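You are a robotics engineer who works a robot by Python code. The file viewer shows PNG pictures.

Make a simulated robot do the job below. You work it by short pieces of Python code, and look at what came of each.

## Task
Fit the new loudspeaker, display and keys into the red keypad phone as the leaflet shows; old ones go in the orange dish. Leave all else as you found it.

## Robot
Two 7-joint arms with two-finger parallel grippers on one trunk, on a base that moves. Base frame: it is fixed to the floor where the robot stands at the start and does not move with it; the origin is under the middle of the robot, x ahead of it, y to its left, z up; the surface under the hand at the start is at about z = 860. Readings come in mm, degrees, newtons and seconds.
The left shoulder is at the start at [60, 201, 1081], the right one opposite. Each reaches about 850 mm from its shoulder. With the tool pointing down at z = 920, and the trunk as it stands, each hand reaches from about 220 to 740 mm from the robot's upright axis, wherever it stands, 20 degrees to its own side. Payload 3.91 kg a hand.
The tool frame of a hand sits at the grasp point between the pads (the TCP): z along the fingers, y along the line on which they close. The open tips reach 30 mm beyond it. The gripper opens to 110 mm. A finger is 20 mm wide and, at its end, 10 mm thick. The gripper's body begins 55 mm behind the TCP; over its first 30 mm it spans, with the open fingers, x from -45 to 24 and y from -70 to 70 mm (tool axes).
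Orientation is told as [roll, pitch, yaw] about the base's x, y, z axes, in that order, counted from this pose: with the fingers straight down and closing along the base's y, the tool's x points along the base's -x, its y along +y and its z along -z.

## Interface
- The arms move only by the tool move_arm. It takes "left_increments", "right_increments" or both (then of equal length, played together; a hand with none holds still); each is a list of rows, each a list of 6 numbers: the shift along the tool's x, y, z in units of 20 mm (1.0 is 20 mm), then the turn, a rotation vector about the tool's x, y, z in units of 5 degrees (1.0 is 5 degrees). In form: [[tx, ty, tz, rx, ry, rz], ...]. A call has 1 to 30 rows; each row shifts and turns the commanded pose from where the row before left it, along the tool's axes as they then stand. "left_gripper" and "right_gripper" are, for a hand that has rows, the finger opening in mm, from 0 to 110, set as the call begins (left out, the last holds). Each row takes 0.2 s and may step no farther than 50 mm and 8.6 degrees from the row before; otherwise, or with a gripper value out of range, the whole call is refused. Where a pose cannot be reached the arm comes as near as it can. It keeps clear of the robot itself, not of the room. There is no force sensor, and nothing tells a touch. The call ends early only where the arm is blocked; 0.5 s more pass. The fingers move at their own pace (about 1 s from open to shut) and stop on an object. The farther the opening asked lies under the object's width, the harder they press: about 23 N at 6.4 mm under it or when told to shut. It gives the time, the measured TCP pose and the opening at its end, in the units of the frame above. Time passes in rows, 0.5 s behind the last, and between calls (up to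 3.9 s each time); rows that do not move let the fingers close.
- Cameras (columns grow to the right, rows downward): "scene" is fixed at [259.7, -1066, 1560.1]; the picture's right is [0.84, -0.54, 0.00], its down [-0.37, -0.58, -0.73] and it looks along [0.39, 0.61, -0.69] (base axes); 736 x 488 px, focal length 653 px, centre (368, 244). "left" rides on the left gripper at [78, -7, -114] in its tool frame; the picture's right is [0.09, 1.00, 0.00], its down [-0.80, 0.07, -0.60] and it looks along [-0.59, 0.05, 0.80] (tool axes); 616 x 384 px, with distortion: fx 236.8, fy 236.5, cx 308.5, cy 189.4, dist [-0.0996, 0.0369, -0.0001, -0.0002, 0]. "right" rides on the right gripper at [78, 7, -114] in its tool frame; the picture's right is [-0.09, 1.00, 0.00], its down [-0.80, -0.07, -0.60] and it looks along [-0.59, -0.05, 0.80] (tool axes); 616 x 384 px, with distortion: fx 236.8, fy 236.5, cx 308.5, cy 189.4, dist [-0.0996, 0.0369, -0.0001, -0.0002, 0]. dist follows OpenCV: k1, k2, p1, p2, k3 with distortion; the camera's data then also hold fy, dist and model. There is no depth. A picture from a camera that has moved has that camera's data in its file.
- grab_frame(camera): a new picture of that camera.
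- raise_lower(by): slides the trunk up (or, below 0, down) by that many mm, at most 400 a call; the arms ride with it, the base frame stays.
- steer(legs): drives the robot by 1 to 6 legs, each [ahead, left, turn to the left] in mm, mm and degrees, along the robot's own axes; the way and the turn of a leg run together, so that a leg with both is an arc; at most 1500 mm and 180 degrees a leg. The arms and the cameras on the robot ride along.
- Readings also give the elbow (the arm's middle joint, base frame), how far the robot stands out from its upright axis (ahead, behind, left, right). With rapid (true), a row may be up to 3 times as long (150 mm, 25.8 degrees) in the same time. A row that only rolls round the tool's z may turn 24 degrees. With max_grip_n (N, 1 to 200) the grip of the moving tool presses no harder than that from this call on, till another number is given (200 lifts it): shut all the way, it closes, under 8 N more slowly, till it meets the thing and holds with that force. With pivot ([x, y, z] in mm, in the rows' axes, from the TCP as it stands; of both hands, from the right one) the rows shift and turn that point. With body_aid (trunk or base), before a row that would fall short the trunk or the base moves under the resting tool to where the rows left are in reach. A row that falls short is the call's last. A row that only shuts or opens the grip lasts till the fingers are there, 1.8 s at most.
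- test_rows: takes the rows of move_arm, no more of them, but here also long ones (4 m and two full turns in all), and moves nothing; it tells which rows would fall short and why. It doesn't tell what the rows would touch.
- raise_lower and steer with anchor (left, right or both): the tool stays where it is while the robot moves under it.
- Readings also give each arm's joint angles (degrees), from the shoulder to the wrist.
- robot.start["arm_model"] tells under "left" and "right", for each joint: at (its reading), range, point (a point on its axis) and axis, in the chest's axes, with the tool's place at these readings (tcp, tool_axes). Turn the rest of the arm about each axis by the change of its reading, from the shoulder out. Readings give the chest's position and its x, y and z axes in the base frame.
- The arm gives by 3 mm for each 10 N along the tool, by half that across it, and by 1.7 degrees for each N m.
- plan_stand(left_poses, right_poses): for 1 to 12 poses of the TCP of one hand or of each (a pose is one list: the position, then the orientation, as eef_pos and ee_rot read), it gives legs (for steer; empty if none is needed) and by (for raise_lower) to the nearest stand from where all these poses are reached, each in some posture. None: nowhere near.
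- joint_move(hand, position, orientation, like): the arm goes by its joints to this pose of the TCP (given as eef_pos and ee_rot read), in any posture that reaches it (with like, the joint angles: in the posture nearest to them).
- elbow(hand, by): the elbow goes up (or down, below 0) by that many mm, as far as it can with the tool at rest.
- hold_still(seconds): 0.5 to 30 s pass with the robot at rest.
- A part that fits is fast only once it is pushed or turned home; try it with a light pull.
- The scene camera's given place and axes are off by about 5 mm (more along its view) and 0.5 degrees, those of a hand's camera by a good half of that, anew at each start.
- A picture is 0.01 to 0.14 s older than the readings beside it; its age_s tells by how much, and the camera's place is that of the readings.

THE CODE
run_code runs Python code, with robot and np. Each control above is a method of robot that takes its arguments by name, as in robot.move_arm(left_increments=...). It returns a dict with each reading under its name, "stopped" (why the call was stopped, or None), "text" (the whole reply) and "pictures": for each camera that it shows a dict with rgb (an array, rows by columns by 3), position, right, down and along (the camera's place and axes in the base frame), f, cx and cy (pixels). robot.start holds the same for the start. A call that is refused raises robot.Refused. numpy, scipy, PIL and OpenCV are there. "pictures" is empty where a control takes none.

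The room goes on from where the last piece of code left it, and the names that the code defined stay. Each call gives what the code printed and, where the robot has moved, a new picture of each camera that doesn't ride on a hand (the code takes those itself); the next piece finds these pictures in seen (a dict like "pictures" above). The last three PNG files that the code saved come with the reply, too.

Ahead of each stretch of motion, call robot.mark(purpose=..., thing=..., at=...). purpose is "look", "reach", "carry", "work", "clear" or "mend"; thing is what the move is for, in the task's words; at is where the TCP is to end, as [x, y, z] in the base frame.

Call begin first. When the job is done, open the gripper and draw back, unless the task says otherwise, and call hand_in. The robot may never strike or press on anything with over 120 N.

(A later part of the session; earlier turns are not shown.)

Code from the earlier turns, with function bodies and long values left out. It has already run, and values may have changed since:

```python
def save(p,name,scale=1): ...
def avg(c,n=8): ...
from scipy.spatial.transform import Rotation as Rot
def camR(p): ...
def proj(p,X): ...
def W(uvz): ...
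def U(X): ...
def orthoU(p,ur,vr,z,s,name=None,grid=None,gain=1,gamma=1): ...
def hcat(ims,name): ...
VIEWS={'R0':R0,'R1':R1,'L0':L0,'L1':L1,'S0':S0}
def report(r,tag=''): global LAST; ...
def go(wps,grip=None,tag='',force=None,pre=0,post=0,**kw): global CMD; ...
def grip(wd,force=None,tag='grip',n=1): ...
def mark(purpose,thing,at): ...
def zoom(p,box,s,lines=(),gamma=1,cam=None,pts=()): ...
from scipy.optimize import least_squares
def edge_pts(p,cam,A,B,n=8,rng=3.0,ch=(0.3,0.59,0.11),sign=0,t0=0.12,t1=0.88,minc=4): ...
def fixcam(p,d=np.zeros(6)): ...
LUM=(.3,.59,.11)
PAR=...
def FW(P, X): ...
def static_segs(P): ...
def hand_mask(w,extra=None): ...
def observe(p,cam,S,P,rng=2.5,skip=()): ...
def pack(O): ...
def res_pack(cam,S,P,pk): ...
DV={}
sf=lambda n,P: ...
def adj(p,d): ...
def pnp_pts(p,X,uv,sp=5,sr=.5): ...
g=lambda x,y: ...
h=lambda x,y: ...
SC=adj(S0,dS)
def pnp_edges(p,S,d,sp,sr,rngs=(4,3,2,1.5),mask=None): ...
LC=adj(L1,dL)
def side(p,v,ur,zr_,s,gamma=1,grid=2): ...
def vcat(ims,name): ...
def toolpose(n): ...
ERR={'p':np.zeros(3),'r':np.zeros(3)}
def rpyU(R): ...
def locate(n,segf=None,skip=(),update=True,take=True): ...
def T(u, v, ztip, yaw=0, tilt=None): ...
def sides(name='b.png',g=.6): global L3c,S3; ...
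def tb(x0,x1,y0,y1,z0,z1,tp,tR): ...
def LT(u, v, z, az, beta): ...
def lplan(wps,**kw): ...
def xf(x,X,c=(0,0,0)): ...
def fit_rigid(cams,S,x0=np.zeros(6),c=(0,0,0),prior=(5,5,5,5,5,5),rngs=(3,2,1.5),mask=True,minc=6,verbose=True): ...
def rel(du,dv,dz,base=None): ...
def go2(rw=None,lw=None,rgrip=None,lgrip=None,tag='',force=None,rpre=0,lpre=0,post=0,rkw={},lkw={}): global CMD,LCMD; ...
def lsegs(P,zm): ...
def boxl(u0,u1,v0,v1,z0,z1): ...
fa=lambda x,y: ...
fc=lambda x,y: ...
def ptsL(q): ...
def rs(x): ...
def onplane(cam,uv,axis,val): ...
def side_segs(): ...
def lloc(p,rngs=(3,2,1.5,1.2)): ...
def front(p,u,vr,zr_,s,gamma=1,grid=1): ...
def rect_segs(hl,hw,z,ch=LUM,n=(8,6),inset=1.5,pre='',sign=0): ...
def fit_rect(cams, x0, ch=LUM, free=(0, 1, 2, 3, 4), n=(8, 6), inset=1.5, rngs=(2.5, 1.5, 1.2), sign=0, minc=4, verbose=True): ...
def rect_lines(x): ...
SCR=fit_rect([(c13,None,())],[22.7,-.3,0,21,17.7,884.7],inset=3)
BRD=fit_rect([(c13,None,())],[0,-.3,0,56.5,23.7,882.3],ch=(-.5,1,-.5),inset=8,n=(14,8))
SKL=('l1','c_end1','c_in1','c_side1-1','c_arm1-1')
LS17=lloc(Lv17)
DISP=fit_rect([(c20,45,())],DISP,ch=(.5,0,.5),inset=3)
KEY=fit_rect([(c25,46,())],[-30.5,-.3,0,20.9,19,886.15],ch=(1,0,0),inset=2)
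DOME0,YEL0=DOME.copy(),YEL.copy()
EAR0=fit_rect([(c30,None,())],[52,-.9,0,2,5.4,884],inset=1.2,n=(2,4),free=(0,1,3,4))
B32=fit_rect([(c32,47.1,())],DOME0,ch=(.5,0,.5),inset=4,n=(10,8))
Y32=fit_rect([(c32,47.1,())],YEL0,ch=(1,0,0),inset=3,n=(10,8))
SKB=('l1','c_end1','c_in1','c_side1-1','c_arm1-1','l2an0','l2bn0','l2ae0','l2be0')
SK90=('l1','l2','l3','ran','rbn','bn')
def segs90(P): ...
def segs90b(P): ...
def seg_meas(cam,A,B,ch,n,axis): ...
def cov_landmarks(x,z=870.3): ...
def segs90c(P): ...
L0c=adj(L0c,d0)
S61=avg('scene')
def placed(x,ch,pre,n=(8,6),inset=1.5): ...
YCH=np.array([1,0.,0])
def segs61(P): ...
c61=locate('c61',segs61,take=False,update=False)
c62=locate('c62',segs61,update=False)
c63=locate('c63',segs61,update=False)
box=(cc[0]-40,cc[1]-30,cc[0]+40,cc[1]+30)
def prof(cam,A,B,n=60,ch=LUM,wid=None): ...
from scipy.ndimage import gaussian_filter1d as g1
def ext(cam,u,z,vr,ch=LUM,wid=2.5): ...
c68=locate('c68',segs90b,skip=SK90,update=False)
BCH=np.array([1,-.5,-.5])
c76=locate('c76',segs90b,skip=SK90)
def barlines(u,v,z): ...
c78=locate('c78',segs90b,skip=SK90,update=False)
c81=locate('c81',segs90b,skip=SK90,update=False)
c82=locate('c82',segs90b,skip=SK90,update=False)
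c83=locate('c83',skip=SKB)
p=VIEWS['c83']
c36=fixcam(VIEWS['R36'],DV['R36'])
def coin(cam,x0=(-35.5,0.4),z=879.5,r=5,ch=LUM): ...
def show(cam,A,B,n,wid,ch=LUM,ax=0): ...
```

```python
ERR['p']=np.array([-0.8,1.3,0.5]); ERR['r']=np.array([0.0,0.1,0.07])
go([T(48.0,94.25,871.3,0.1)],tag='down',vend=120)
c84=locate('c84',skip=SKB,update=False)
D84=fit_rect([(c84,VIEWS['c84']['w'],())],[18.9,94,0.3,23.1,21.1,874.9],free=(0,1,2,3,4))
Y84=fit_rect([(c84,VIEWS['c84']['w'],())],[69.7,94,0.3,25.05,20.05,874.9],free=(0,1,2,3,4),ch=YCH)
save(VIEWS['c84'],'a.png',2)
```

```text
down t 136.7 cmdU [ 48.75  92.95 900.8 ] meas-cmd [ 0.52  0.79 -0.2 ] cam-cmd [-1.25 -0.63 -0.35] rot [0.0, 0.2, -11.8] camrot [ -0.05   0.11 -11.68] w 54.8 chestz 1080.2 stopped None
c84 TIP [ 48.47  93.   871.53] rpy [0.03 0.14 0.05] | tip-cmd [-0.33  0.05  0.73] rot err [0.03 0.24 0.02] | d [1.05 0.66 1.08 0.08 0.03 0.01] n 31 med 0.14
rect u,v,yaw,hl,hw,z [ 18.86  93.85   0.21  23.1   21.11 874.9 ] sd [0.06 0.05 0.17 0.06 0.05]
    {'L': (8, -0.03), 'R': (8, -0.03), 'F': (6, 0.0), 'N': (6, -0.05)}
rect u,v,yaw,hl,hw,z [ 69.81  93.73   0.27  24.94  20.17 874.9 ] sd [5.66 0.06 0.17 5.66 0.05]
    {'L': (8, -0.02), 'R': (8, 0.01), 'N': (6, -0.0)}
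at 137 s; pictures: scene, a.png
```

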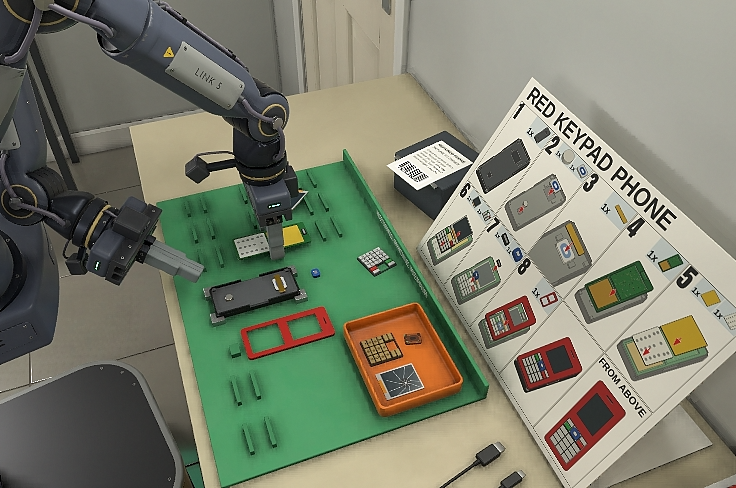

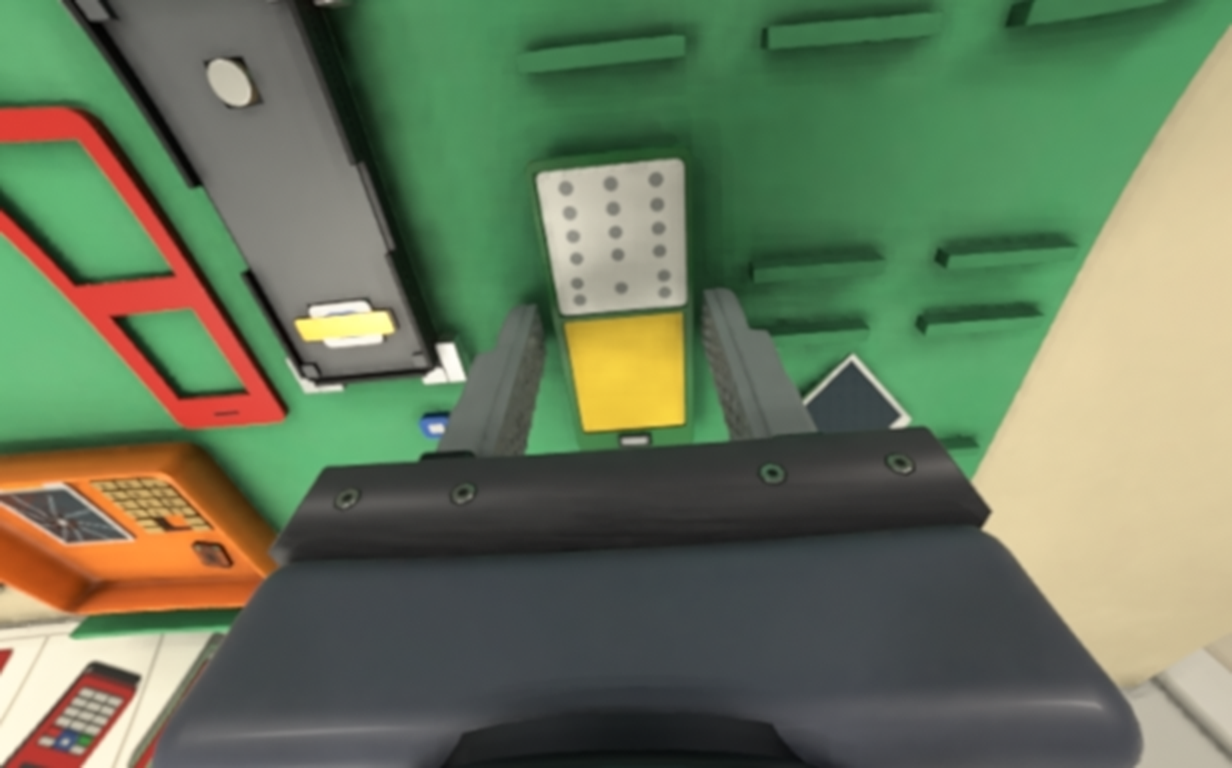

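```python
go([rel(0,0.7,0)],grip=30,force=14,post=3,tag='close')
c85=locate('c85',skip=SKB,update=False)
assert 46<LAST['right_gripper_width']<48.2
D85=fit_rect([(c85,VIEWS['c85']['w'],())],[18.9,94,0.3,23.1,21.1,874.9],free=(0,1,2))
mark('carry','board',T(-0.3,0.15,878.8,0.2)[0])
a_=rel(0,0,24)
ERR['p']=np.array([-0.8,1.0,0.7]); ERR['r']=np.array([0.0,0.15,0.05])
go([a_,T(-0.3,0.15,896,0.2),T(-0.3,0.15,885,0.2)],tag='over shell',v=110,acc=220,blend=12,vend=120)
c86=locate('c86',skip=SKL); p=VIEWS['c86']; save(p,'a.png',2)
tp,tR=toolpose('c86'); tip=U(tp+tR@[0,0,30])
D86=fit_rect([(c86,p['w'],())],[-29.9,0.1,0.3,23.1,21.1,tip[2]+3.4],free=(0,1,2,3,4))
Y86=fit_rect([(c86,p['w'],())],[21,0.1,0.3,24.95,20.1,tip[2]+3.4],free=(0,1,2,4),ch=YCH)
LS86=avg('left',12); zoom(LS86,(box[0]-60,box[1]-40,box[2]+30,box[3]+10),7,gamma=.7).rotate(180).save('b.png')
```

```text
close t 138.3 cmdU [ 48.75  93.65 900.8 ] meas-cmd [-0.51  1.1   0.9 ] cam-cmd [0.89 1.11 0.02] rot [-0.2, -0.1, -11.7] camrot [ -0.04  -0.31 -11.75] w 46.8 chestz 1080.2 stopped None
c85 TIP [ 48.96  94.48 870.9 ] rpy [ 0.05 -0.33  0.04] | tip-cmd [0.16 0.83 0.1 ] rot err [ 0.05 -0.23  0.01] | d [-0.86 -0.3   0.08  0.09 -0.03  0.08] n 37 med 0.1
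rect u,v,yaw,hl,hw,z [ 19.55  94.59   0.26  23.1   21.1  874.9 ] sd [0.05 0.05 0.21]
    {'L': (6, 0.05), 'R': (6, 0.07), 'F': (6, 0.05), 'N': (6, -0.04)}
over shell t 140.9 cmdU [  0.42  -0.85 914.3 ] meas-cmd [0.94 1.02 0.9 ] cam-cmd [0.55 0.77 0.22] rot [0.0, 0.0, -11.3] camrot [  0.    -0.16 -11.31] w 46.8 chestz 1080.2 stopped None
c86 TIP [  0.92   0.31 885.  ] rpy [-0.08 -0.04  0.27] | tip-cmd [0.42 1.16 0.7 ] rot err [-0.08  0.11  0.12] | d [-0.07  0.44  0.48 -0.09  0.12 -0.12] n 83 med 0.14
rect u,v,yaw,hl,hw,z [-29.04   0.28   0.5   23.96  21.19 888.4 ] sd [5.71 0.07 0.24 5.71 0.05]
    {'L': (5, -0.02), 'R': (5, 0.04), 'F': (6, -0.01)}
rect u,v,yaw,hl,hw,z [ 19.91   0.4    0.37  24.95  20.15 888.4 ] sd [0.08 0.06 0.2  0.06]
    {'L': (8, -0.02), 'R': (6, 0.02), 'N': (6, 0.01)}
at 141 s; pictures: scene, a.png, b.png
```

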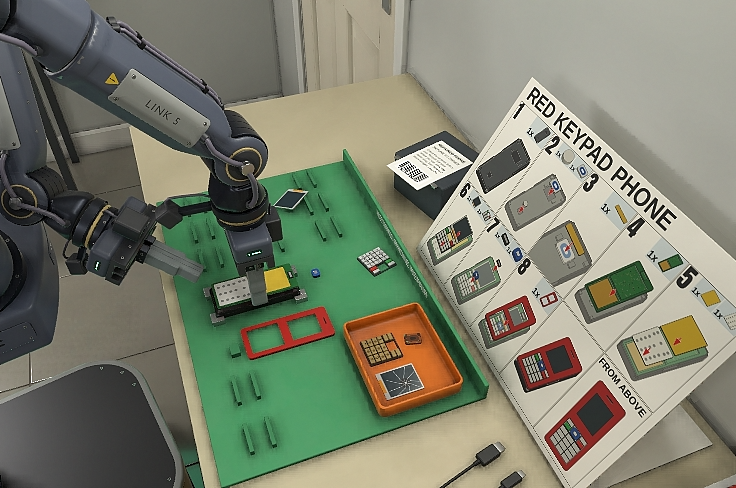

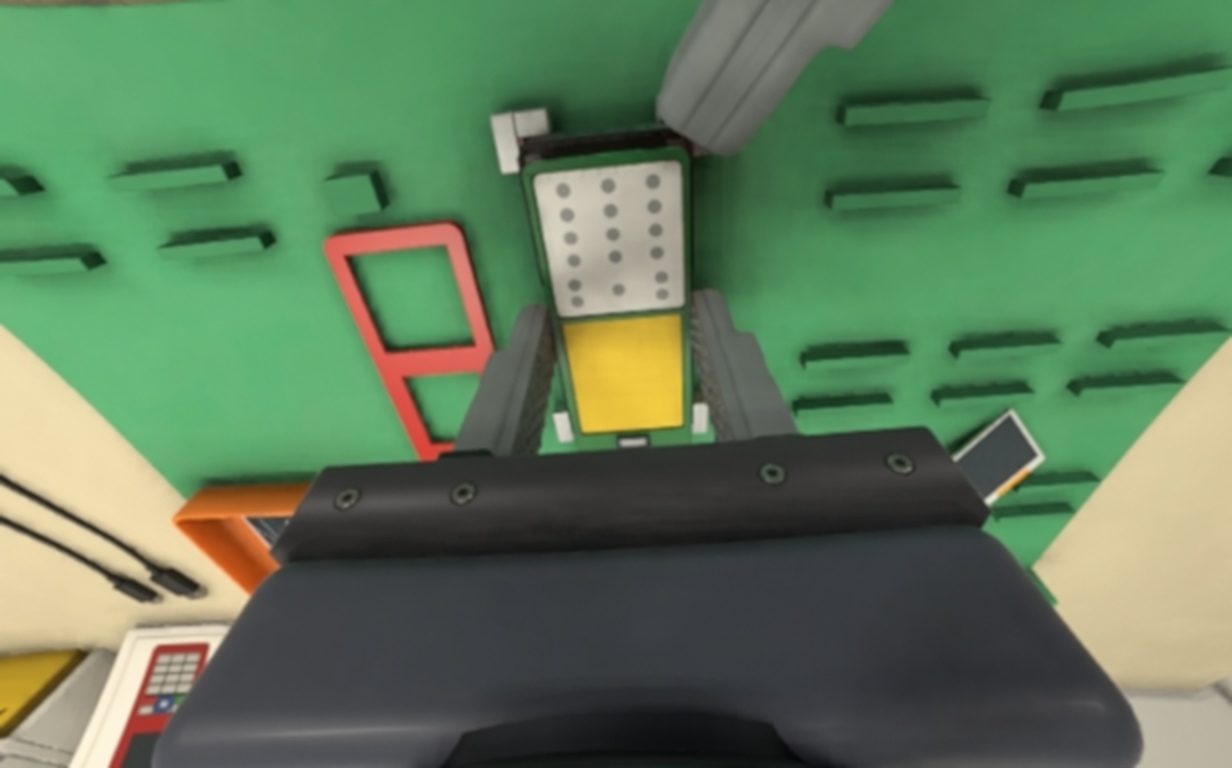

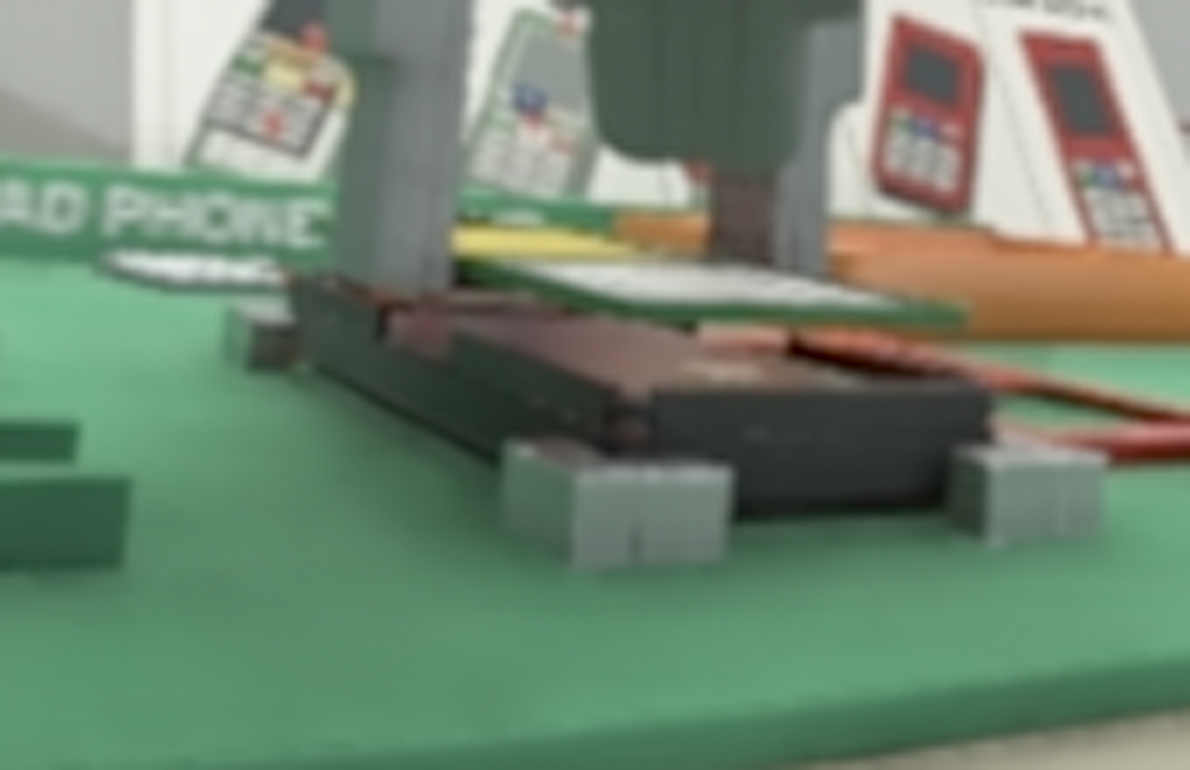

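```python
D86=fit_rect([(c86,p['w'],())],[-28.4,0.3,0.3,23.1,21.1,889],free=(0,1,2,5),sign=0)
Y86=fit_rect([(c86,p['w'],())],[22.4,0.3,0.3,24.95,20.1,D86[5]],free=(0,1,2,4),ch=YCH,rngs=(1.2,1.0))
c32=fixcam(VIEWS['R32'],DV['R32'])
hcat([orthoU(c86,(-72,-40),(-36,36),882,10,grid=4,gamma=.6),orthoU(c32,(-72,-40),(-36,36),882,10,grid=4,gamma=.6)],'a.png')
show(c86,(-62,-3,882),(-52,-3,882),21,(0,8,0)); show(c32,(-62,-3,882),(-52,-3,882),21,(0,8,0))
tp,tR=toolpose('R32'); print(U(tp+tR@[0,0,30]))
```

```text
rect u,v,yaw,hl,hw,z [-28.36   0.3    0.51  23.1   21.1  888.76] sd [0.1  0.06 0.21 0.24]
    {'L': (6, -0.06), 'R': (6, -0.04), 'F': (6, 0.02), 'N': (6, -0.06)}
rect u,v,yaw,hl,hw,z [ 22.66   0.45   0.38  24.95  20.1  888.76] sd [0.09 0.06 0.2  0.06]
    {'L': (8, -0.04), 'R': (6, 0.01), 'N': (6, 0.01)}
-62.0:49 -61.5:48 -61.0:48 -60.5:49 -60.0:50 -59.5:47 -59.0:37 -58.5:30 -58.0:29 -57.5:25 -57.0:20 -56.5:17 -56.0:17 -55.5:18 -55.0:19 -54.5:30 -54.0:52 -53.5:68 -53.0:71 -52.5:70 -52.0:69
-62.0:48 -61.5:47 -61.0:48 -60.5:49 -60.0:50 -59.5:49 -59.0:43 -58.5:37 -58.0:35 -57.5:31 -57.0:27 -56.5:41 -56.0:62 -55.5:71 -55.0:72 -54.5:71 -54.0:69 -53.5:70 -53.0:93 -52.5:141 -52.0:179
[ -0.5381299   -0.90944683 878.57150066]
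at 141 s; pictures: a.png
```

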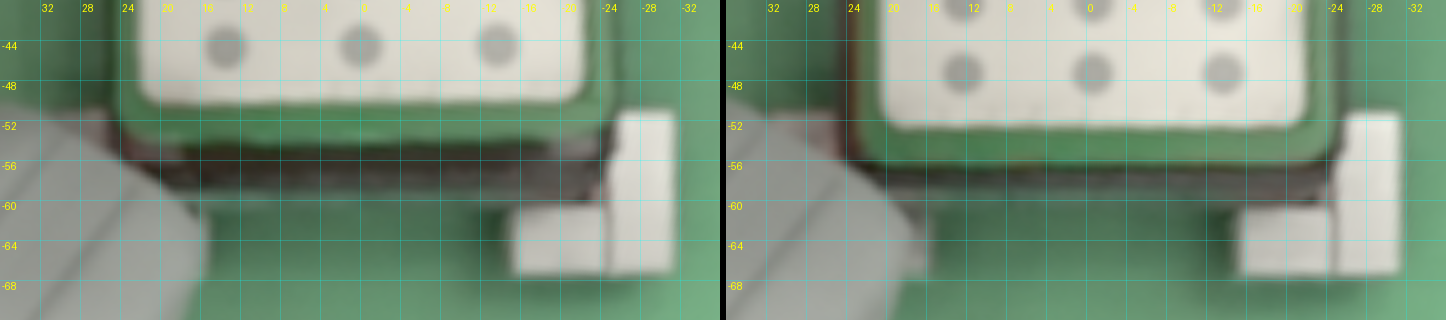

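```python
go([T(-0.53,0.15,883.5,0.17),T(-0.53,0.15,881.3,0.17)],tag='align',v=25,acc=120,blend=1)
c87=locate('c87',skip=SKL); p=VIEWS['c87']
tp,tR=toolpose('c87'); tip=U(tp+tR@[0,0,30])
D87=fit_rect([(c87,p['w'],())],[tip[0]-29.3,tip[1],0.3,23.1,21.1,tip[2]+3.8],free=(0,1,2),rngs=(1.5,1.2))
Y87=fit_rect([(c87,p['w'],())],[tip[0]+21.7,tip[1],0.3,24.95,20.1,tip[2]+3.8],free=(0,1,2),ch=YCH,rngs=(1.2,1.0))
hcat([zoom(p,(240,40,380,240),4,gamma=.7),zoom(VIEWS['R33'],(240,40,380,240),4,gamma=.7)],'a.png')
```

```text
align t 141.5 cmdU [ -1.01  -1.06 910.6 ] meas-cmd [ 0.03 -0.28  0.6 ] cam-cmd [0.05 1.46 0.92] rot [0.0, 0.0, -11.3] camrot [  0.01  -0.09 -11.22] w 46.8 chestz 1080.2 stopped None
c87 TIP [ -1.23   0.17 881.29] rpy [-0.08 -0.01  0.32] | tip-cmd [-0.27  1.19  0.69] rot err [-0.17  0.11  0.27] | d [-0.27 -0.19 -0.23 -0.1   0.08 -0.17] n 76 med 0.12
rect u,v,yaw,hl,hw,z [-30.51   0.14   0.57  23.1   21.1  885.09] sd [0.05 0.06 0.21]
    {'L': (6, -0.05), 'R': (6, -0.03), 'F': (6, 0.03), 'N': (6, -0.04)}
rect u,v,yaw,hl,hw,z [ 20.47   0.32   0.43  24.95  20.1  885.09] sd [0.08 0.06 0.2 ]
    {'L': (8, -0.03), 'R': (6, 0.0), 'N': (6, 0.01)}
at 142 s; pictures: scene, a.png
```

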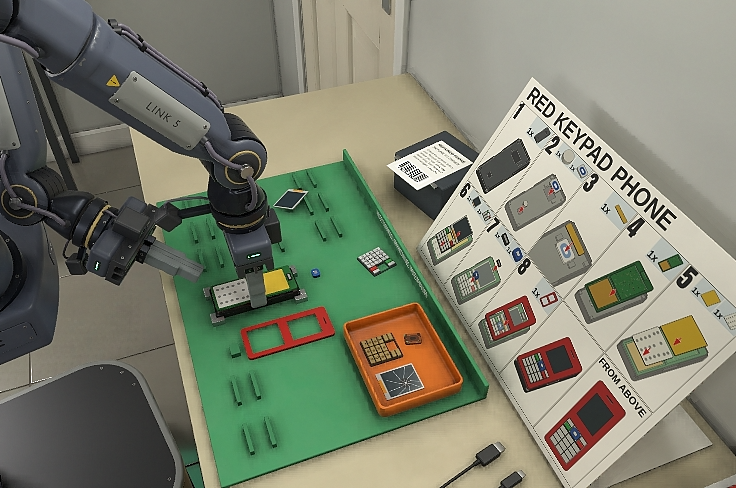

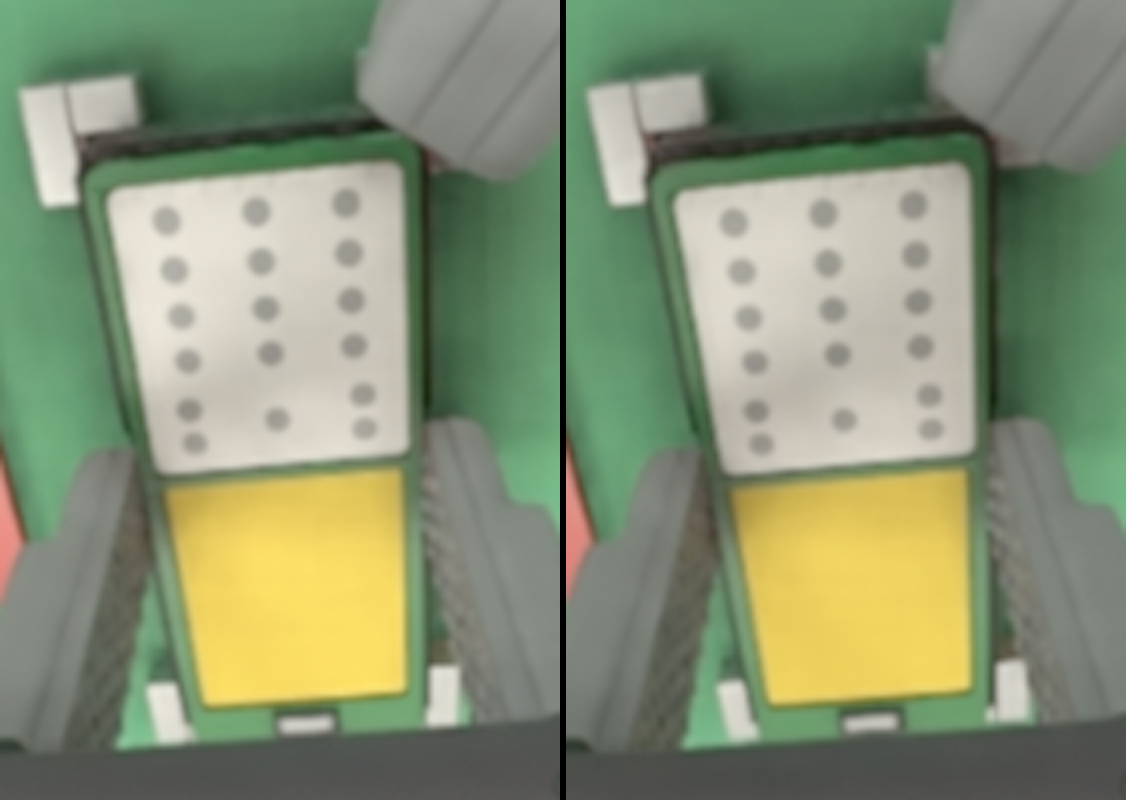

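```python
go([rel(0.6,0,-0.3),rel(0.6,0,-3.0)],tag='lower',v=10,acc=60,blend=0.3)
c88=locate('c88',skip=SKL,update=False); p=VIEWS['c88']
tp,tR=toolpose('c88'); tip=U(tp+tR@[0,0,30])
D88=fit_rect([(c88,p['w'],())],[tip[0]-29.3,tip[1],0.3,23.1,21.1,tip[2]+3.8],free=(0,1,2),rngs=(1.5,1.2))
Y88=fit_rect([(c88,p['w'],())],[tip[0]+21.7,tip[1],0.3,24.95,20.1,tip[2]+3.8],free=(0,1,2),ch=YCH,rngs=(1.2,1.0))
hcat([zoom(p,(240,40,380,240),4,gamma=.7),zoom(VIEWS['R32'],(240,40,380,240),4,gamma=.7)],'a.png')
LS88=avg('left',12); bx2=(box[0]-60,box[1]-40,box[2]+30,box[3]+10); zoom(LS88,bx2,7,gamma=.7).rotate(180).save('b.png')
```

```text
lower t 142.2 cmdU [ -0.41  -1.06 907.6 ] meas-cmd [-0.68  1.74  1.2 ] cam-cmd [0.28 1.1  1.21] rot [0.0, 0.0, -11.3] camrot [  0.06  -0.08 -11.39] w 46.8 chestz 1080.2 stopped None
c88 TIP [ -0.79   0.01 878.67] rpy [-0.09 -0.05  0.33] | tip-cmd [-0.43  1.03  1.07] rot err [-0.17  0.06  0.29] | d [-0.69  0.01 -0.14 -0.15  0.03  0.01] n 75 med 0.13
rect u,v,yaw,hl,hw,z [-30.07  -0.03   0.59  23.1   21.1  882.47] sd [0.05 0.05 0.2 ]
    {'L': (6, -0.04), 'R': (6, -0.02), 'F': (6, 0.03), 'N': (6, -0.05)}
rect u,v,yaw,hl,hw,z [ 20.92   0.17   0.44  24.95  20.1  882.47] sd [0.09 0.06 0.21]
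    {'L': (8, -0.04), 'R': (6, -0.02), 'N': (6, 0.02)}
at 142 s; pictures: scene, a.png, b.png
```

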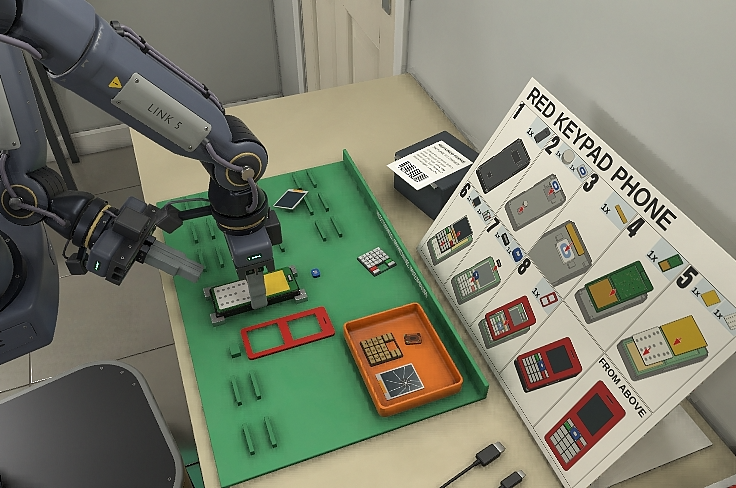

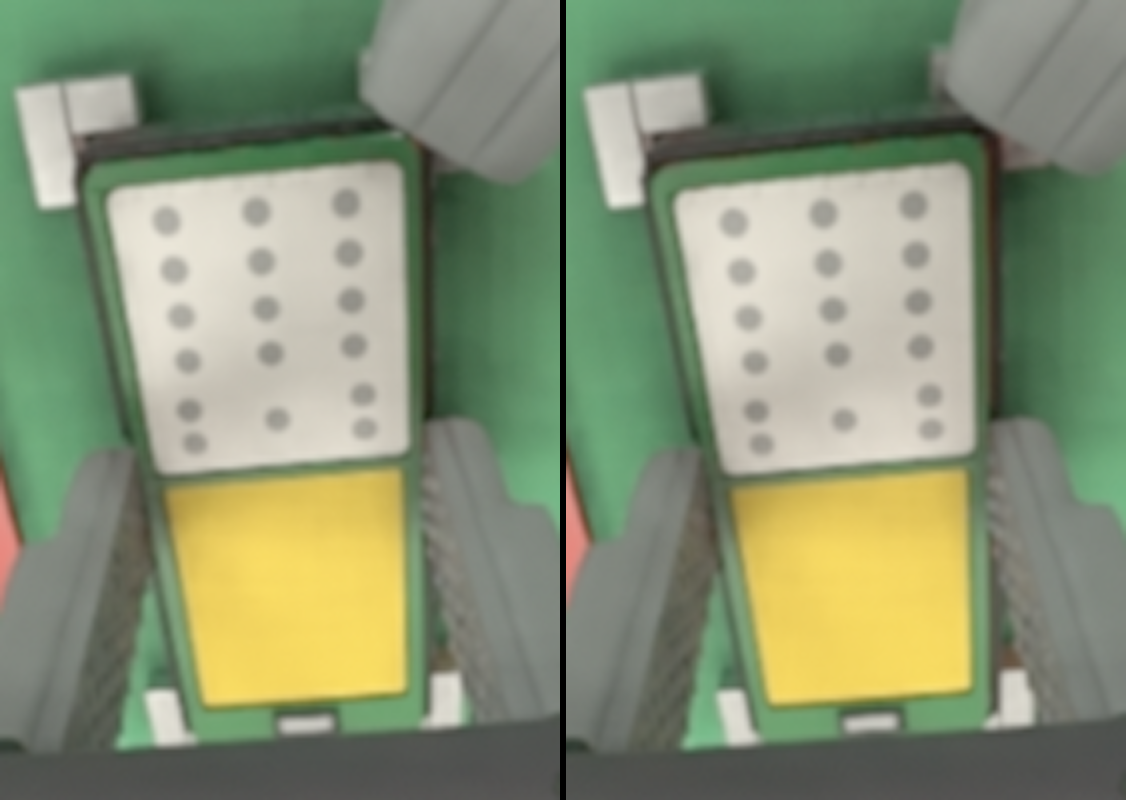

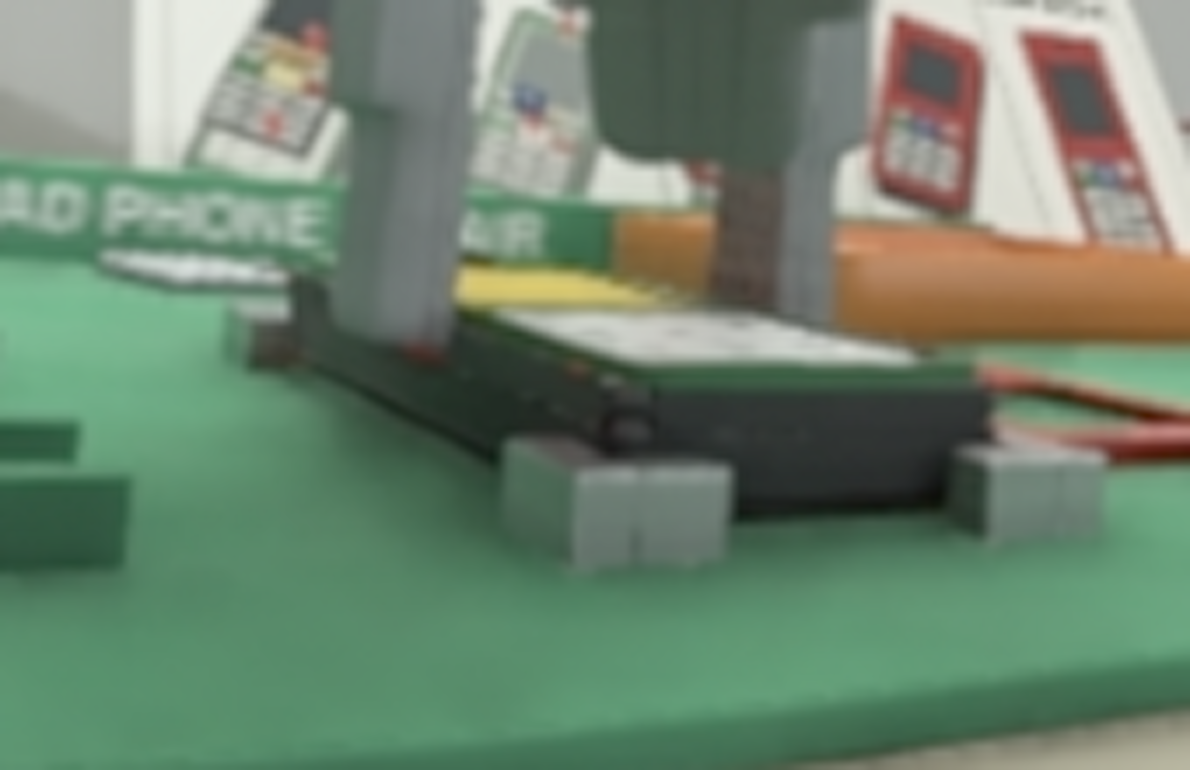

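```python
mark('clear','board',rel(0,0,20)[0])
grip(55,tag='release')
c89=locate('c89',skip=SKL,update=False); p=VIEWS['c89']
D89=fit_rect([(c89,p['w'],())],[-30,0,0.3,23.1,21.1,882.3],free=(0,1,2,5),rngs=(1.5,1.2))
Y89=fit_rect([(c89,p['w'],())],[21,0,0.3,24.95,20.1,882.3],free=(0,1,2,5),ch=YCH,rngs=(1.2,1.0))
c31=fixcam(VIEWS['R31'],DV['R31'])
D31=fit_rect([(c31,VIEWS['R31']['w'],())],[-29.6,-0.9,0.1,23.1,21.1,882.3],free=(0,1,2,5),rngs=(1.5,1.2))
Y31=fit_rect([(c31,VIEWS['R31']['w'],())],[21.1,-0.9,0.1,24.95,20.1,882.3],free=(0,1,2,5),ch=YCH,rngs=(1.2,1.0))
LS89=avg('left',12); lc=lloc(LS89); lc17=lloc(LS17)
print(U(lc['position']),U(lc17['position']))
vcat([front(lc,-57,(-34,34),(870,890),14,gamma=.7),front(lc17,-57,(-34,34),(870,890),14,gamma=.7),side(lc,24,(-62,62),(870,890),9,gamma=.7),side(lc17,24,(-62,62),(870,890),9,gamma=.7)],'b.png')
```

```text
release t 143.0 cmdU [ -0.41  -1.06 907.6 ] meas-cmd [-0.42 -0.97 -0.2 ] cam-cmd [0.55 1.01 0.13] rot [-0.1, 0.0, -11.9] camrot [ -0.01  -0.09 -11.77] w 55.0 chestz 1080.2 stopped None
c89 TIP [ -0.46  -0.3  877.64] rpy [-0.07  0.03 -0.21] | tip-cmd [-0.11  0.72  0.04] rot err [-0.15  0.15 -0.26] | d [-0.58 -0.21 -0.09 -0.06  0.13 -0.15] n 76 med 0.14
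rect u,v,yaw,hl,hw,z [-29.76   0.1    0.15  23.1   21.1  881.82] sd [0.1  0.05 0.17 0.23]
    {'L': (8, -0.06), 'R': (8, -0.04), 'F': (6, 0.05), 'N': (6, -0.03)}
rect u,v,yaw,hl,hw,z [ 21.16   0.     0.13  24.95  20.1  881.84] sd [0.22 0.05 0.17 0.36]
    {'L': (8, -0.01), 'R': (8, -0.01), 'N': (6, 0.02)}
rect u,v,yaw,hl,hw,z [-29.58  -1.12   0.05  23.1   21.1  881.68] sd [0.09 0.05 0.16 0.23]
    {'L': (8, -0.03), 'R': (8, -0.01), 'F': (6, -0.05), 'N': (6, -0.07)}
rect u,v,yaw,hl,hw,z [ 21.16  -0.74   0.    24.95  20.1  881.99] sd [0.21 0.05 0.17 0.33]
    {'L': (8, -0.02), 'R': (8, 0.06), 'F': (1, -0.15), 'N': (6, -0.02)}
[-0.76 -1.1  -1.15  0.2  -0.27  0.13] 86 0.14
[-0.42 -4.27 -0.13  0.36 -0.04  0.15] 30 0.16
[-209.17081234  105.51143779  904.25149776] [-210.52897501  106.44948412  901.26314744]
at 143 s; pictures: scene, b.png
```

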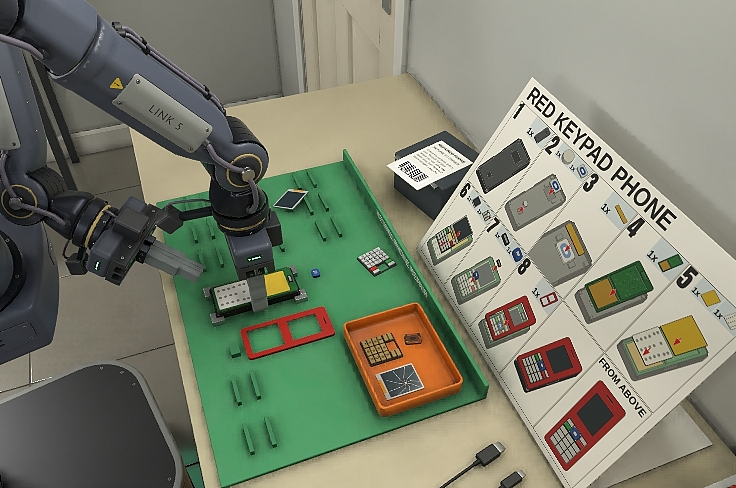

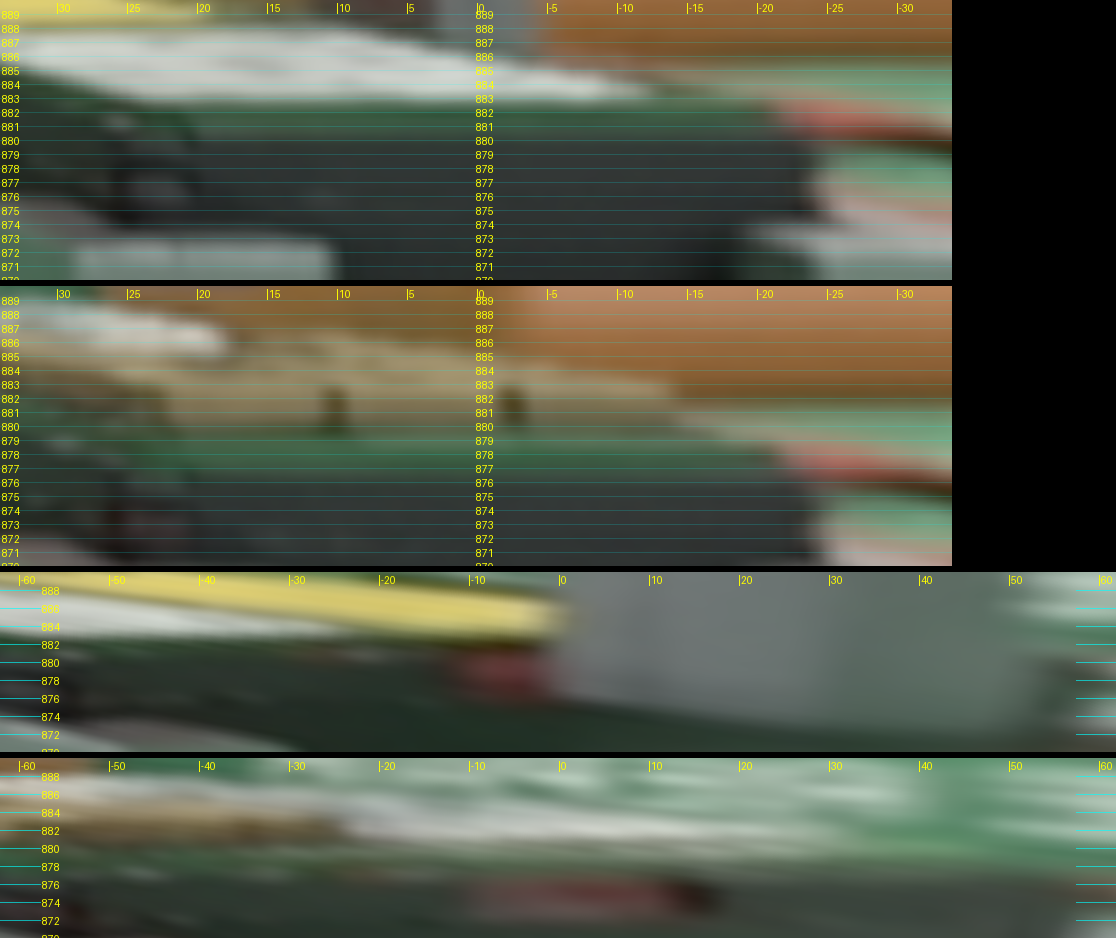

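```python
print('DISP',DISP,'SCR',SCR,'KEY',KEY)
uv=np.array([(200,31.3),(274.3,70.8),(250.8,125.5),(180,93)])
# local: +u = away from the tab, +v = left
loc=np.array([[25.3,-20,0],[-25.3,-20,0],[-25.3,20,0],[25.3,20,0]])
best=None
for sg in (1,-1):
    L_=loc*[1,sg,1]
    s_=least_squares(lambda x:(proj(c61,W(xf(x,L_)))-uv).ravel(),[105,183,875,0,0,-138])
    print(sg,s_.x.round(2),s_.cost,xf(s_.x,L_).round(1).tolist())
```

```text
DISP [ 20.59239844  -0.23590777  -0.00498921  25.2694551   19.94504918 884.7       ] SCR [ 22.46650718  -0.52362836   0.05718134  20.8743751   17.76732346 884.7       ] KEY [-31.15930025  -0.64933893   0.18421491  21.04288835  18.83812398 886.15      ]
1 [ 104.15  181.96  869.47    6.82  -16.64 -137.32] 0.09466435022723668 [[72.4, 179.5, 864.5], [110.1, 213.3, 864.8], [135.9, 184.4, 874.4], [98.2, 150.6, 874.1]]
-1 [104.15 181.96 869.47 -61.98 162.17 -19.65] 0.09466435022574012 [[72.4, 179.5, 864.5], [110.1, 213.3, 864.8], [135.9, 184.4, 874.4], [98.2, 150.6, 874.1]]
at 143 s; pictures: none, as the robot has not moved
```

```python
x0=least_squares(lambda x:(proj(c61,W(xf(x,loc)))-uv).ravel(),[105,183,875,0,0,-138]).x
RB=np.array([.5,0,.5])
def disp_segs():
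    S={}
    for k,s_ in rect_segs(25.27,19.95,0,RB,(10,8),2,pre='o').items(): S[k]=s_
    for k,s_ in rect_segs(20.87,17.77,0,LUM,(10,8),2,pre='s').items(): S[k]=(np.array(s_[0])+[1.9,0,0],np.array(s_[1])+[1.9,0,0])+s_[2:]
    return S
DS=disp_segs()
s61=dict(SC); s61['rgb']=S61['rgb']
def desc(x):
    R=Rot.from_rotvec(x[3:6],degrees=True).as_matrix(); n=R[:,2]
    print('centre',x[:3].round(2),'yaw',np.degrees(np.arctan2(R[1,0],R[0,0])).round(2),'pitch(long)',np.degrees(np.arcsin(R[2,0])).round(2),'roll(y up)',np.degrees(np.arcsin(R[2,1])).round(2),'corners',xf(x,loc).round(1).tolist())
xa,_=fit_rigid([(c61,VIEWS['c61']['w'],())],DS,x0+[0,0,0,0,0,0],rngs=(1.5,1.2,1.0),prior=(9,)*6); desc(xa)
xb,_=fit_rigid([(c62,VIEWS['c62']['w'],())],DS,xa,rngs=(2,1.2,1.0),prior=(9,)*6); desc(xb)
cams=[(c61,VIEWS['c61']['w'],()),(c62,VIEWS['c62']['w'],()),(c63,VIEWS['c63']['w'],()),(c83,VIEWS['c83']['w'],()),(c84,VIEWS['c84']['w'],()),(c86,VIEWS['c86']['w'],())]
xd,Ld=fit_rigid(cams,DS,xa,rngs=(1.5,1.2,1.0),prior=(9,)*6); desc(xd)
def crop(cam,X,h=40,s=6,lines=()):
    c=proj(cam,W(np.array(X,float))).astype(int); b=(max(c[0]-h,0),max(c[1]-h,0),c[0]+h,c[1]+h); return zoom(cam,b,s,lines=lines,cam=cam)
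hcat([crop(c61,xd[:3],55,4,Ld),crop(c83,xd[:3],36,6,Ld),crop(s61,xd[:3],22,10,Ld)],'a.png')
```

```text
pose [ 103.69  183.02  872.76    9.17  -18.19 -136.57] sd [0.05 0.08 0.28 0.69 1.88 0.23]
    {'oL': (10, -0.18), 'oR': (10, -0.0), 'oF': (8, 0.39), 'oN': (8, -0.04), 'sL': (10, 0.17), 'sR': (10, 0.0), 'sF': (6, -0.67), 'sN': (8, 0.04)}
centre [103.69 183.02 872.76] yaw -137.45 pitch(long) -1.52 roll(y up) 15.76 corners [[72.2, 180.2, 866.7], [109.4, 214.4, 868.0], [135.2, 185.8, 878.9], [98.0, 151.6, 877.5]]
pose [ 103.68  183.33  872.74    9.22  -17.52 -136.6 ] sd [0.04 0.08 0.26 0.49 1.39 0.17]
    {'oL': (10, -0.14), 'oR': (10, 0.01), 'oF': (8, 0.16), 'oN': (8, -0.0), 'sL': (10, 0.1), 'sR': (10, 0.0), 'sF': (3, -0.9), 'sN': (8, 0.01)}
centre [103.68 183.33 872.74] yaw -137.4 pitch(long) -1.74 roll(y up) 15.29 corners [[72.1, 180.5, 866.7], [109.4, 214.8, 868.2], [135.2, 186.1, 878.8], [98.0, 151.9, 877.2]]
pose [ 103.7   183.02  872.01    8.25  -20.44 -136.58] sd [0.03 0.04 0.07 0.26 0.52 0.1 ]
    {'oL': (10, -0.47), 'oR': (10, 0.16), 'oF': (8, 0.31), 'oN': (8, 0.05), 'sL': (10, -0.21), 'sR': (10, 0.22), 'sF': (5, -0.68), 'sN': (8, 0.2)}
    {'oL': (10, -0.13), 'oR': (10, -0.24), 'oF': (6, 0.35), 'oN': (8, -0.23), 'sL': (10, 0.1), 'sR': (10, -0.19), 'sF': (3, -0.4), 'sN': (8, -0.11)}
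    {'oL': (10, -0.15), 'oR': (10, -0.23), 'oF': (6, 0.19), 'oN': (8, -0.09), 'sL': (10, 0.07), 'sR': (10, -0.2), 'sF': (3, -0.55), 'sN': (8, 0.0)}
    {'oR': (10, -0.18), 'oF': (3, -0.22), 'sR': (10, 0.09), 'sF': (3, -0.13), 'sN': (1, 0.13)}
    {'oR': (9, 0.02), 'oF': (3, -0.29), 'sR': (10, 0.25), 'sF': (3, -0.15)}
    {'oR': (10, -0.34), 'oF': (3, -0.29), 'oN': (6, 0.12), 'sR': (10, 0.09), 'sF': (4, 0.24), 'sN': (4, 0.44)}
centre [103.7  183.02 872.01] yaw -137.81 pitch(long) -0.27 roll(y up) 17.13 corners [[72.1, 180.2, 866.0], [109.6, 214.2, 866.2], [135.3, 185.8, 878.0], [97.8, 151.9, 877.8]]
at 143 s; pictures: a.png
```

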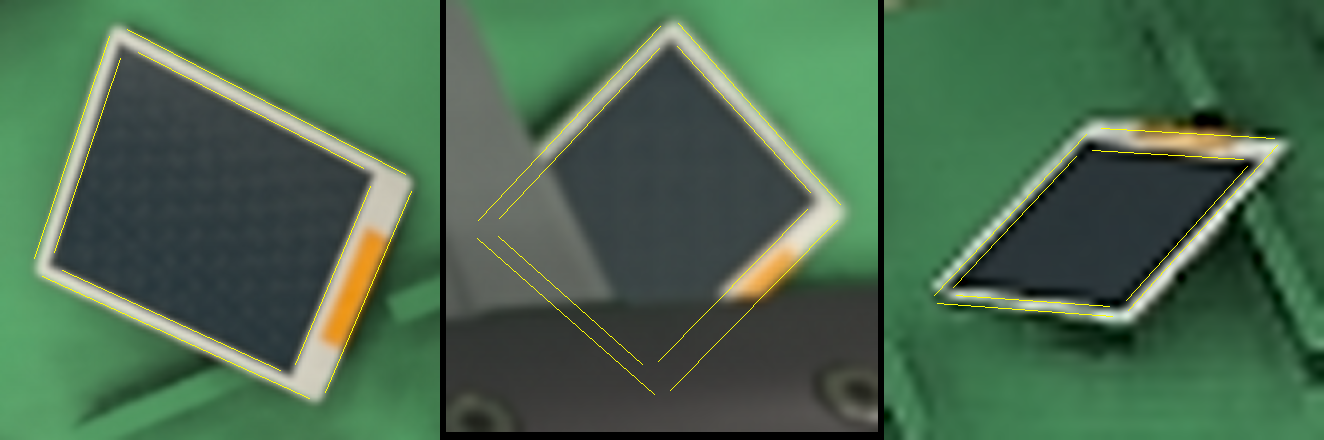

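```python
def camv(n): return fixcam(VIEWS[n],DV.get(n,np.zeros(6)))
cands=[]
for n in VIEWS:
    try:
        cm=camv(n); X=W(xf(xd,loc)); cc=(X-cm['position'])@camR(cm).T
        if cc[:,2].min()<20 or np.abs(cc[:,:2]/cc[:,2:]).max()>1.5: continue
        q=proj(cm,X)
        if q.min()<3 or q[:,0].max()>612 or q[:,1].max()>380: continue
        m=hand_mask(VIEWS[n]['w']); k=sum(not m[int(a[1]),int(a[0])] for a in q)
        if k>=3: cands.append((n,k,U(cm['position']).round(0).tolist()))
    except Exception as e: pass
print(cands)
for nm,cm in (('L0c',L0c),('LC',LC),('lc',lc),('SC',SC)):
    print(nm,U(cm['position']).round(0),proj(cm,W(xf(xd,loc))).round(0).tolist())
hcat([orthoU(c61,(60,165),(130,230),872.9,7,grid=10),crop(L0c,xd[:3],30,10,Ld)],'a.png')
hcat([crop(LC,xd[:3],30,10,Ld),crop(lc,xd[:3],30,10,Ld)],'b.png')
```

```text
[('R18', 4, [11.0, 17.0, 1015.0]), ('R19', 4, [11.0, 17.0, 1014.0]), ('R20', 3, [-60.0, 5.0, 1028.0]), ('R21', 3, [-60.0, 5.0, 1028.0]), ('R22', 3, [-60.0, 4.0, 1030.0]), ('c61', 4, [93.0, 243.0, 1035.0]), ('c62', 4, [93.0, 242.0, 1012.0]), ('c63', 4, [95.0, 243.0, 1012.0])]
L0c [-200.  459. 1213.] [[107.0, 155.0], [130.0, 177.0], [112.0, 188.0], [88.0, 167.0]]
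LC [-102.  339. 1212.] [[175.0, 120.0], [197.0, 147.0], [176.0, 160.0], [154.0, 134.0]]
lc [-209.  106.  904.] [[535.0, 127.0], [566.0, 133.0], [519.0, 145.0], [490.0, 141.0]]
SC [ -75. -633. 1556.] [[272.0, 207.0], [289.0, 190.0], [308.0, 191.0], [292.0, 209.0]]
at 143 s; pictures: a.png, b.png
```

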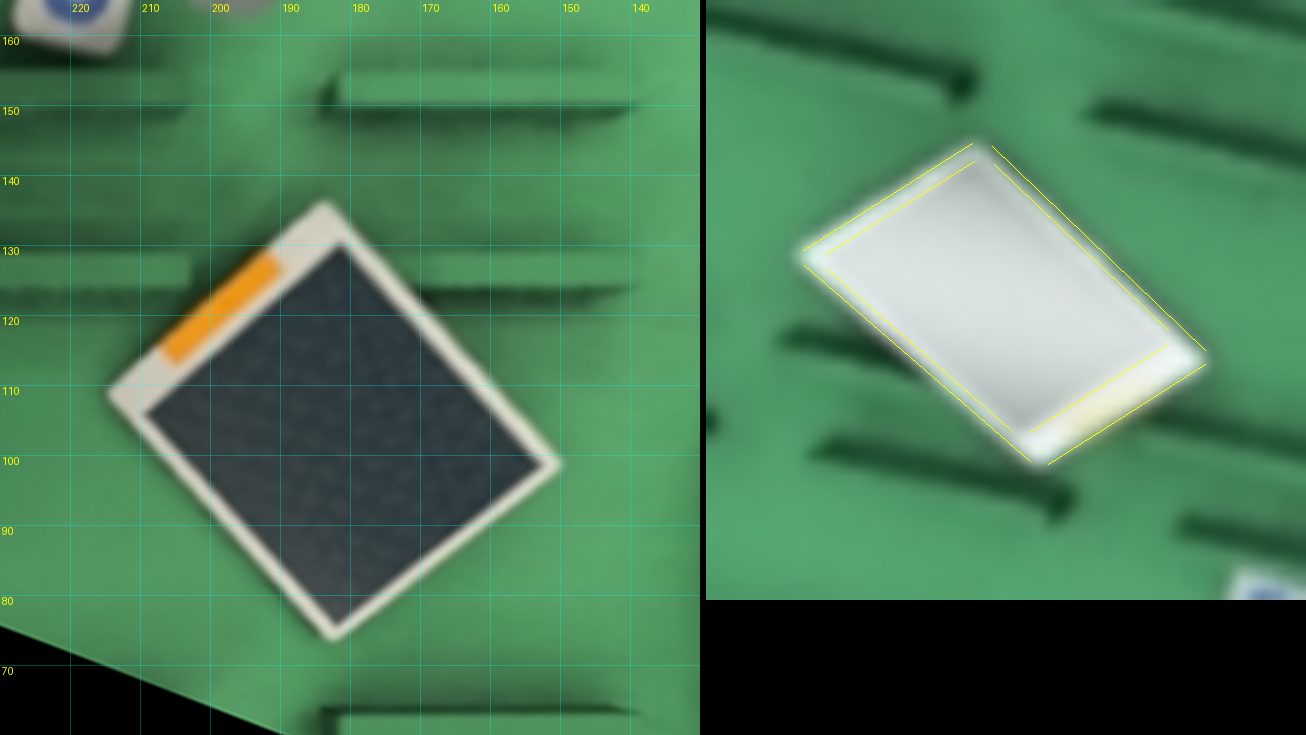

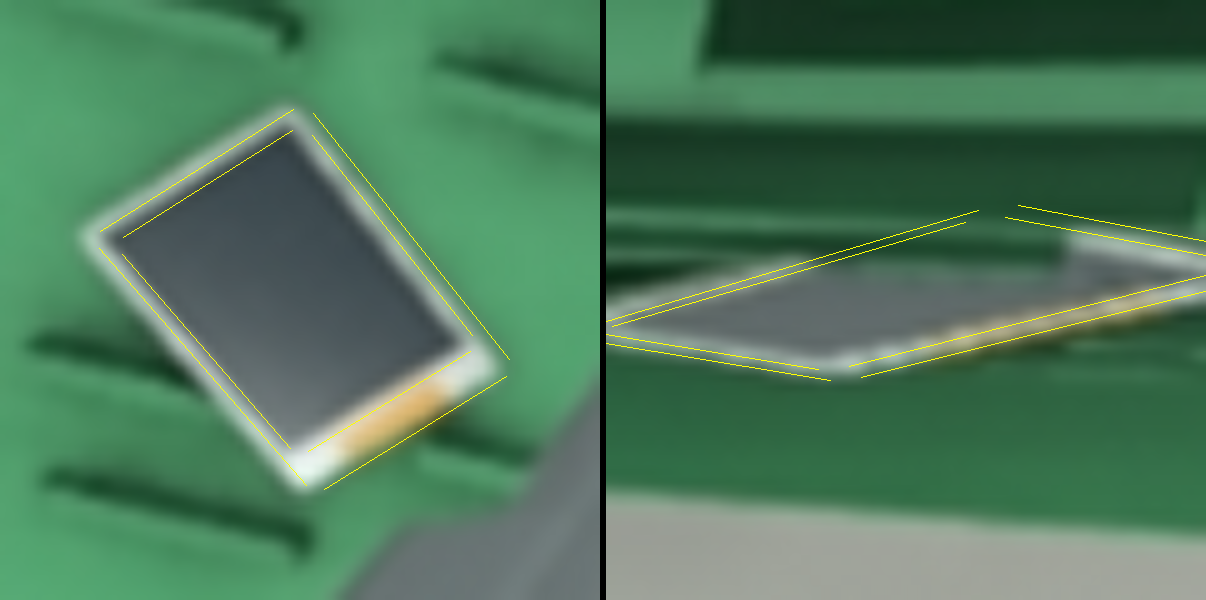

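```python
def refine(cm,w,keys,sp=(1.0,.2)):
    S={k:v for k,v in static_segs(PAR).items() if any(k.startswith(q) for q in keys)}
    d=np.zeros(6)
    for rg in (2,1.5,1.2):
        g=adj(cm,d); O={}
        m=hand_mask(w) if w is not None else None
        for k,(A,B,ch,n) in S.items():
            o=edge_pts(g,g,W(A),W(B),n=n,rng=rg,ch=ch,t0=.15 if n>1 else .5,t1=.85,minc=4)
            if m is not None: o=[q for q in o if not m[int(np.clip(q[1][1],0,383)),int(np.clip(q[1][0],0,615))]]
            if o:O[k]=o
        pk=pack(O)
        d=least_squares(lambda d:np.r_[res_pack(adj(cm,d),S,PAR,pk)/.3,d[:3]/sp[0],d[3:]/sp[1]],d,loss='soft_l1').x
    print('refine',d.round(2),len(pk[0])); return adj(cm,d)
c19=camv('R19'); c18=camv('R18')
def ribl(keys):
    L=[]
    for k in keys:
        for j in range(3):
            u0=PAR[k];v0=PAR['lv%d'%j]; L.append(W(np.array([[u0,v0,872.86],[u0,v0+44,872.86],[u0+5,v0+44,872.86],[u0+5,v0,872.86],[u0,v0,872.86]])))
    return L
RLs=ribl(['l2a','l2b','l3a','l3b'])
x2,L2_=fit_rigid([(c61,VIEWS['c61']['w'],()),(c19,VIEWS['R19']['w'],()),(c18,VIEWS['R18']['w'],())],DS,xd,rngs=(1.5,1.2,1.0),prior=(9,)*6); desc(x2)
crop(c19,xd[:3],60,7,L2_+RLs).save('a.png')
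crop(lc,xd[:3],70,9,L2_+RLs).rotate(180).crop((0,400,1260,900)).save('b.png')
```

```text
pose [ 103.51  183.02  872.6     8.2   -22.18 -136.44] sd [0.03 0.03 0.04 0.16 0.13 0.1 ]
    {'oL': (10, -0.19), 'oR': (10, 0.09), 'oF': (3, 0.4), 'oN': (8, -0.19), 'sL': (10, 0.04), 'sR': (10, 0.15), 'sF': (8, -0.12), 'sN': (8, -0.07)}
    {'oL': (9, 0.12), 'oR': (10, -0.15), 'oF': (5, -0.29), 'oN': (4, 0.2), 'sR': (10, 0.09), 'sF': (2, -0.54), 'sN': (3, 0.16)}
    {'oL': (9, 0.12), 'oR': (10, -0.19), 'oF': (5, -0.2), 'oN': (4, 0.15), 'sR': (10, 0.02), 'sF': (2, -0.47), 'sN': (3, 0.5)}
centre [103.51 183.02 872.6 ] yaw -137.95 pitch(long) 0.24 roll(y up) 18.38 corners [[72.0, 180.1, 866.4], [109.6, 214.0, 866.2], [135.0, 185.9, 878.8], [97.5, 152.0, 879.0]]
at 143 s; pictures: a.png, b.png
```

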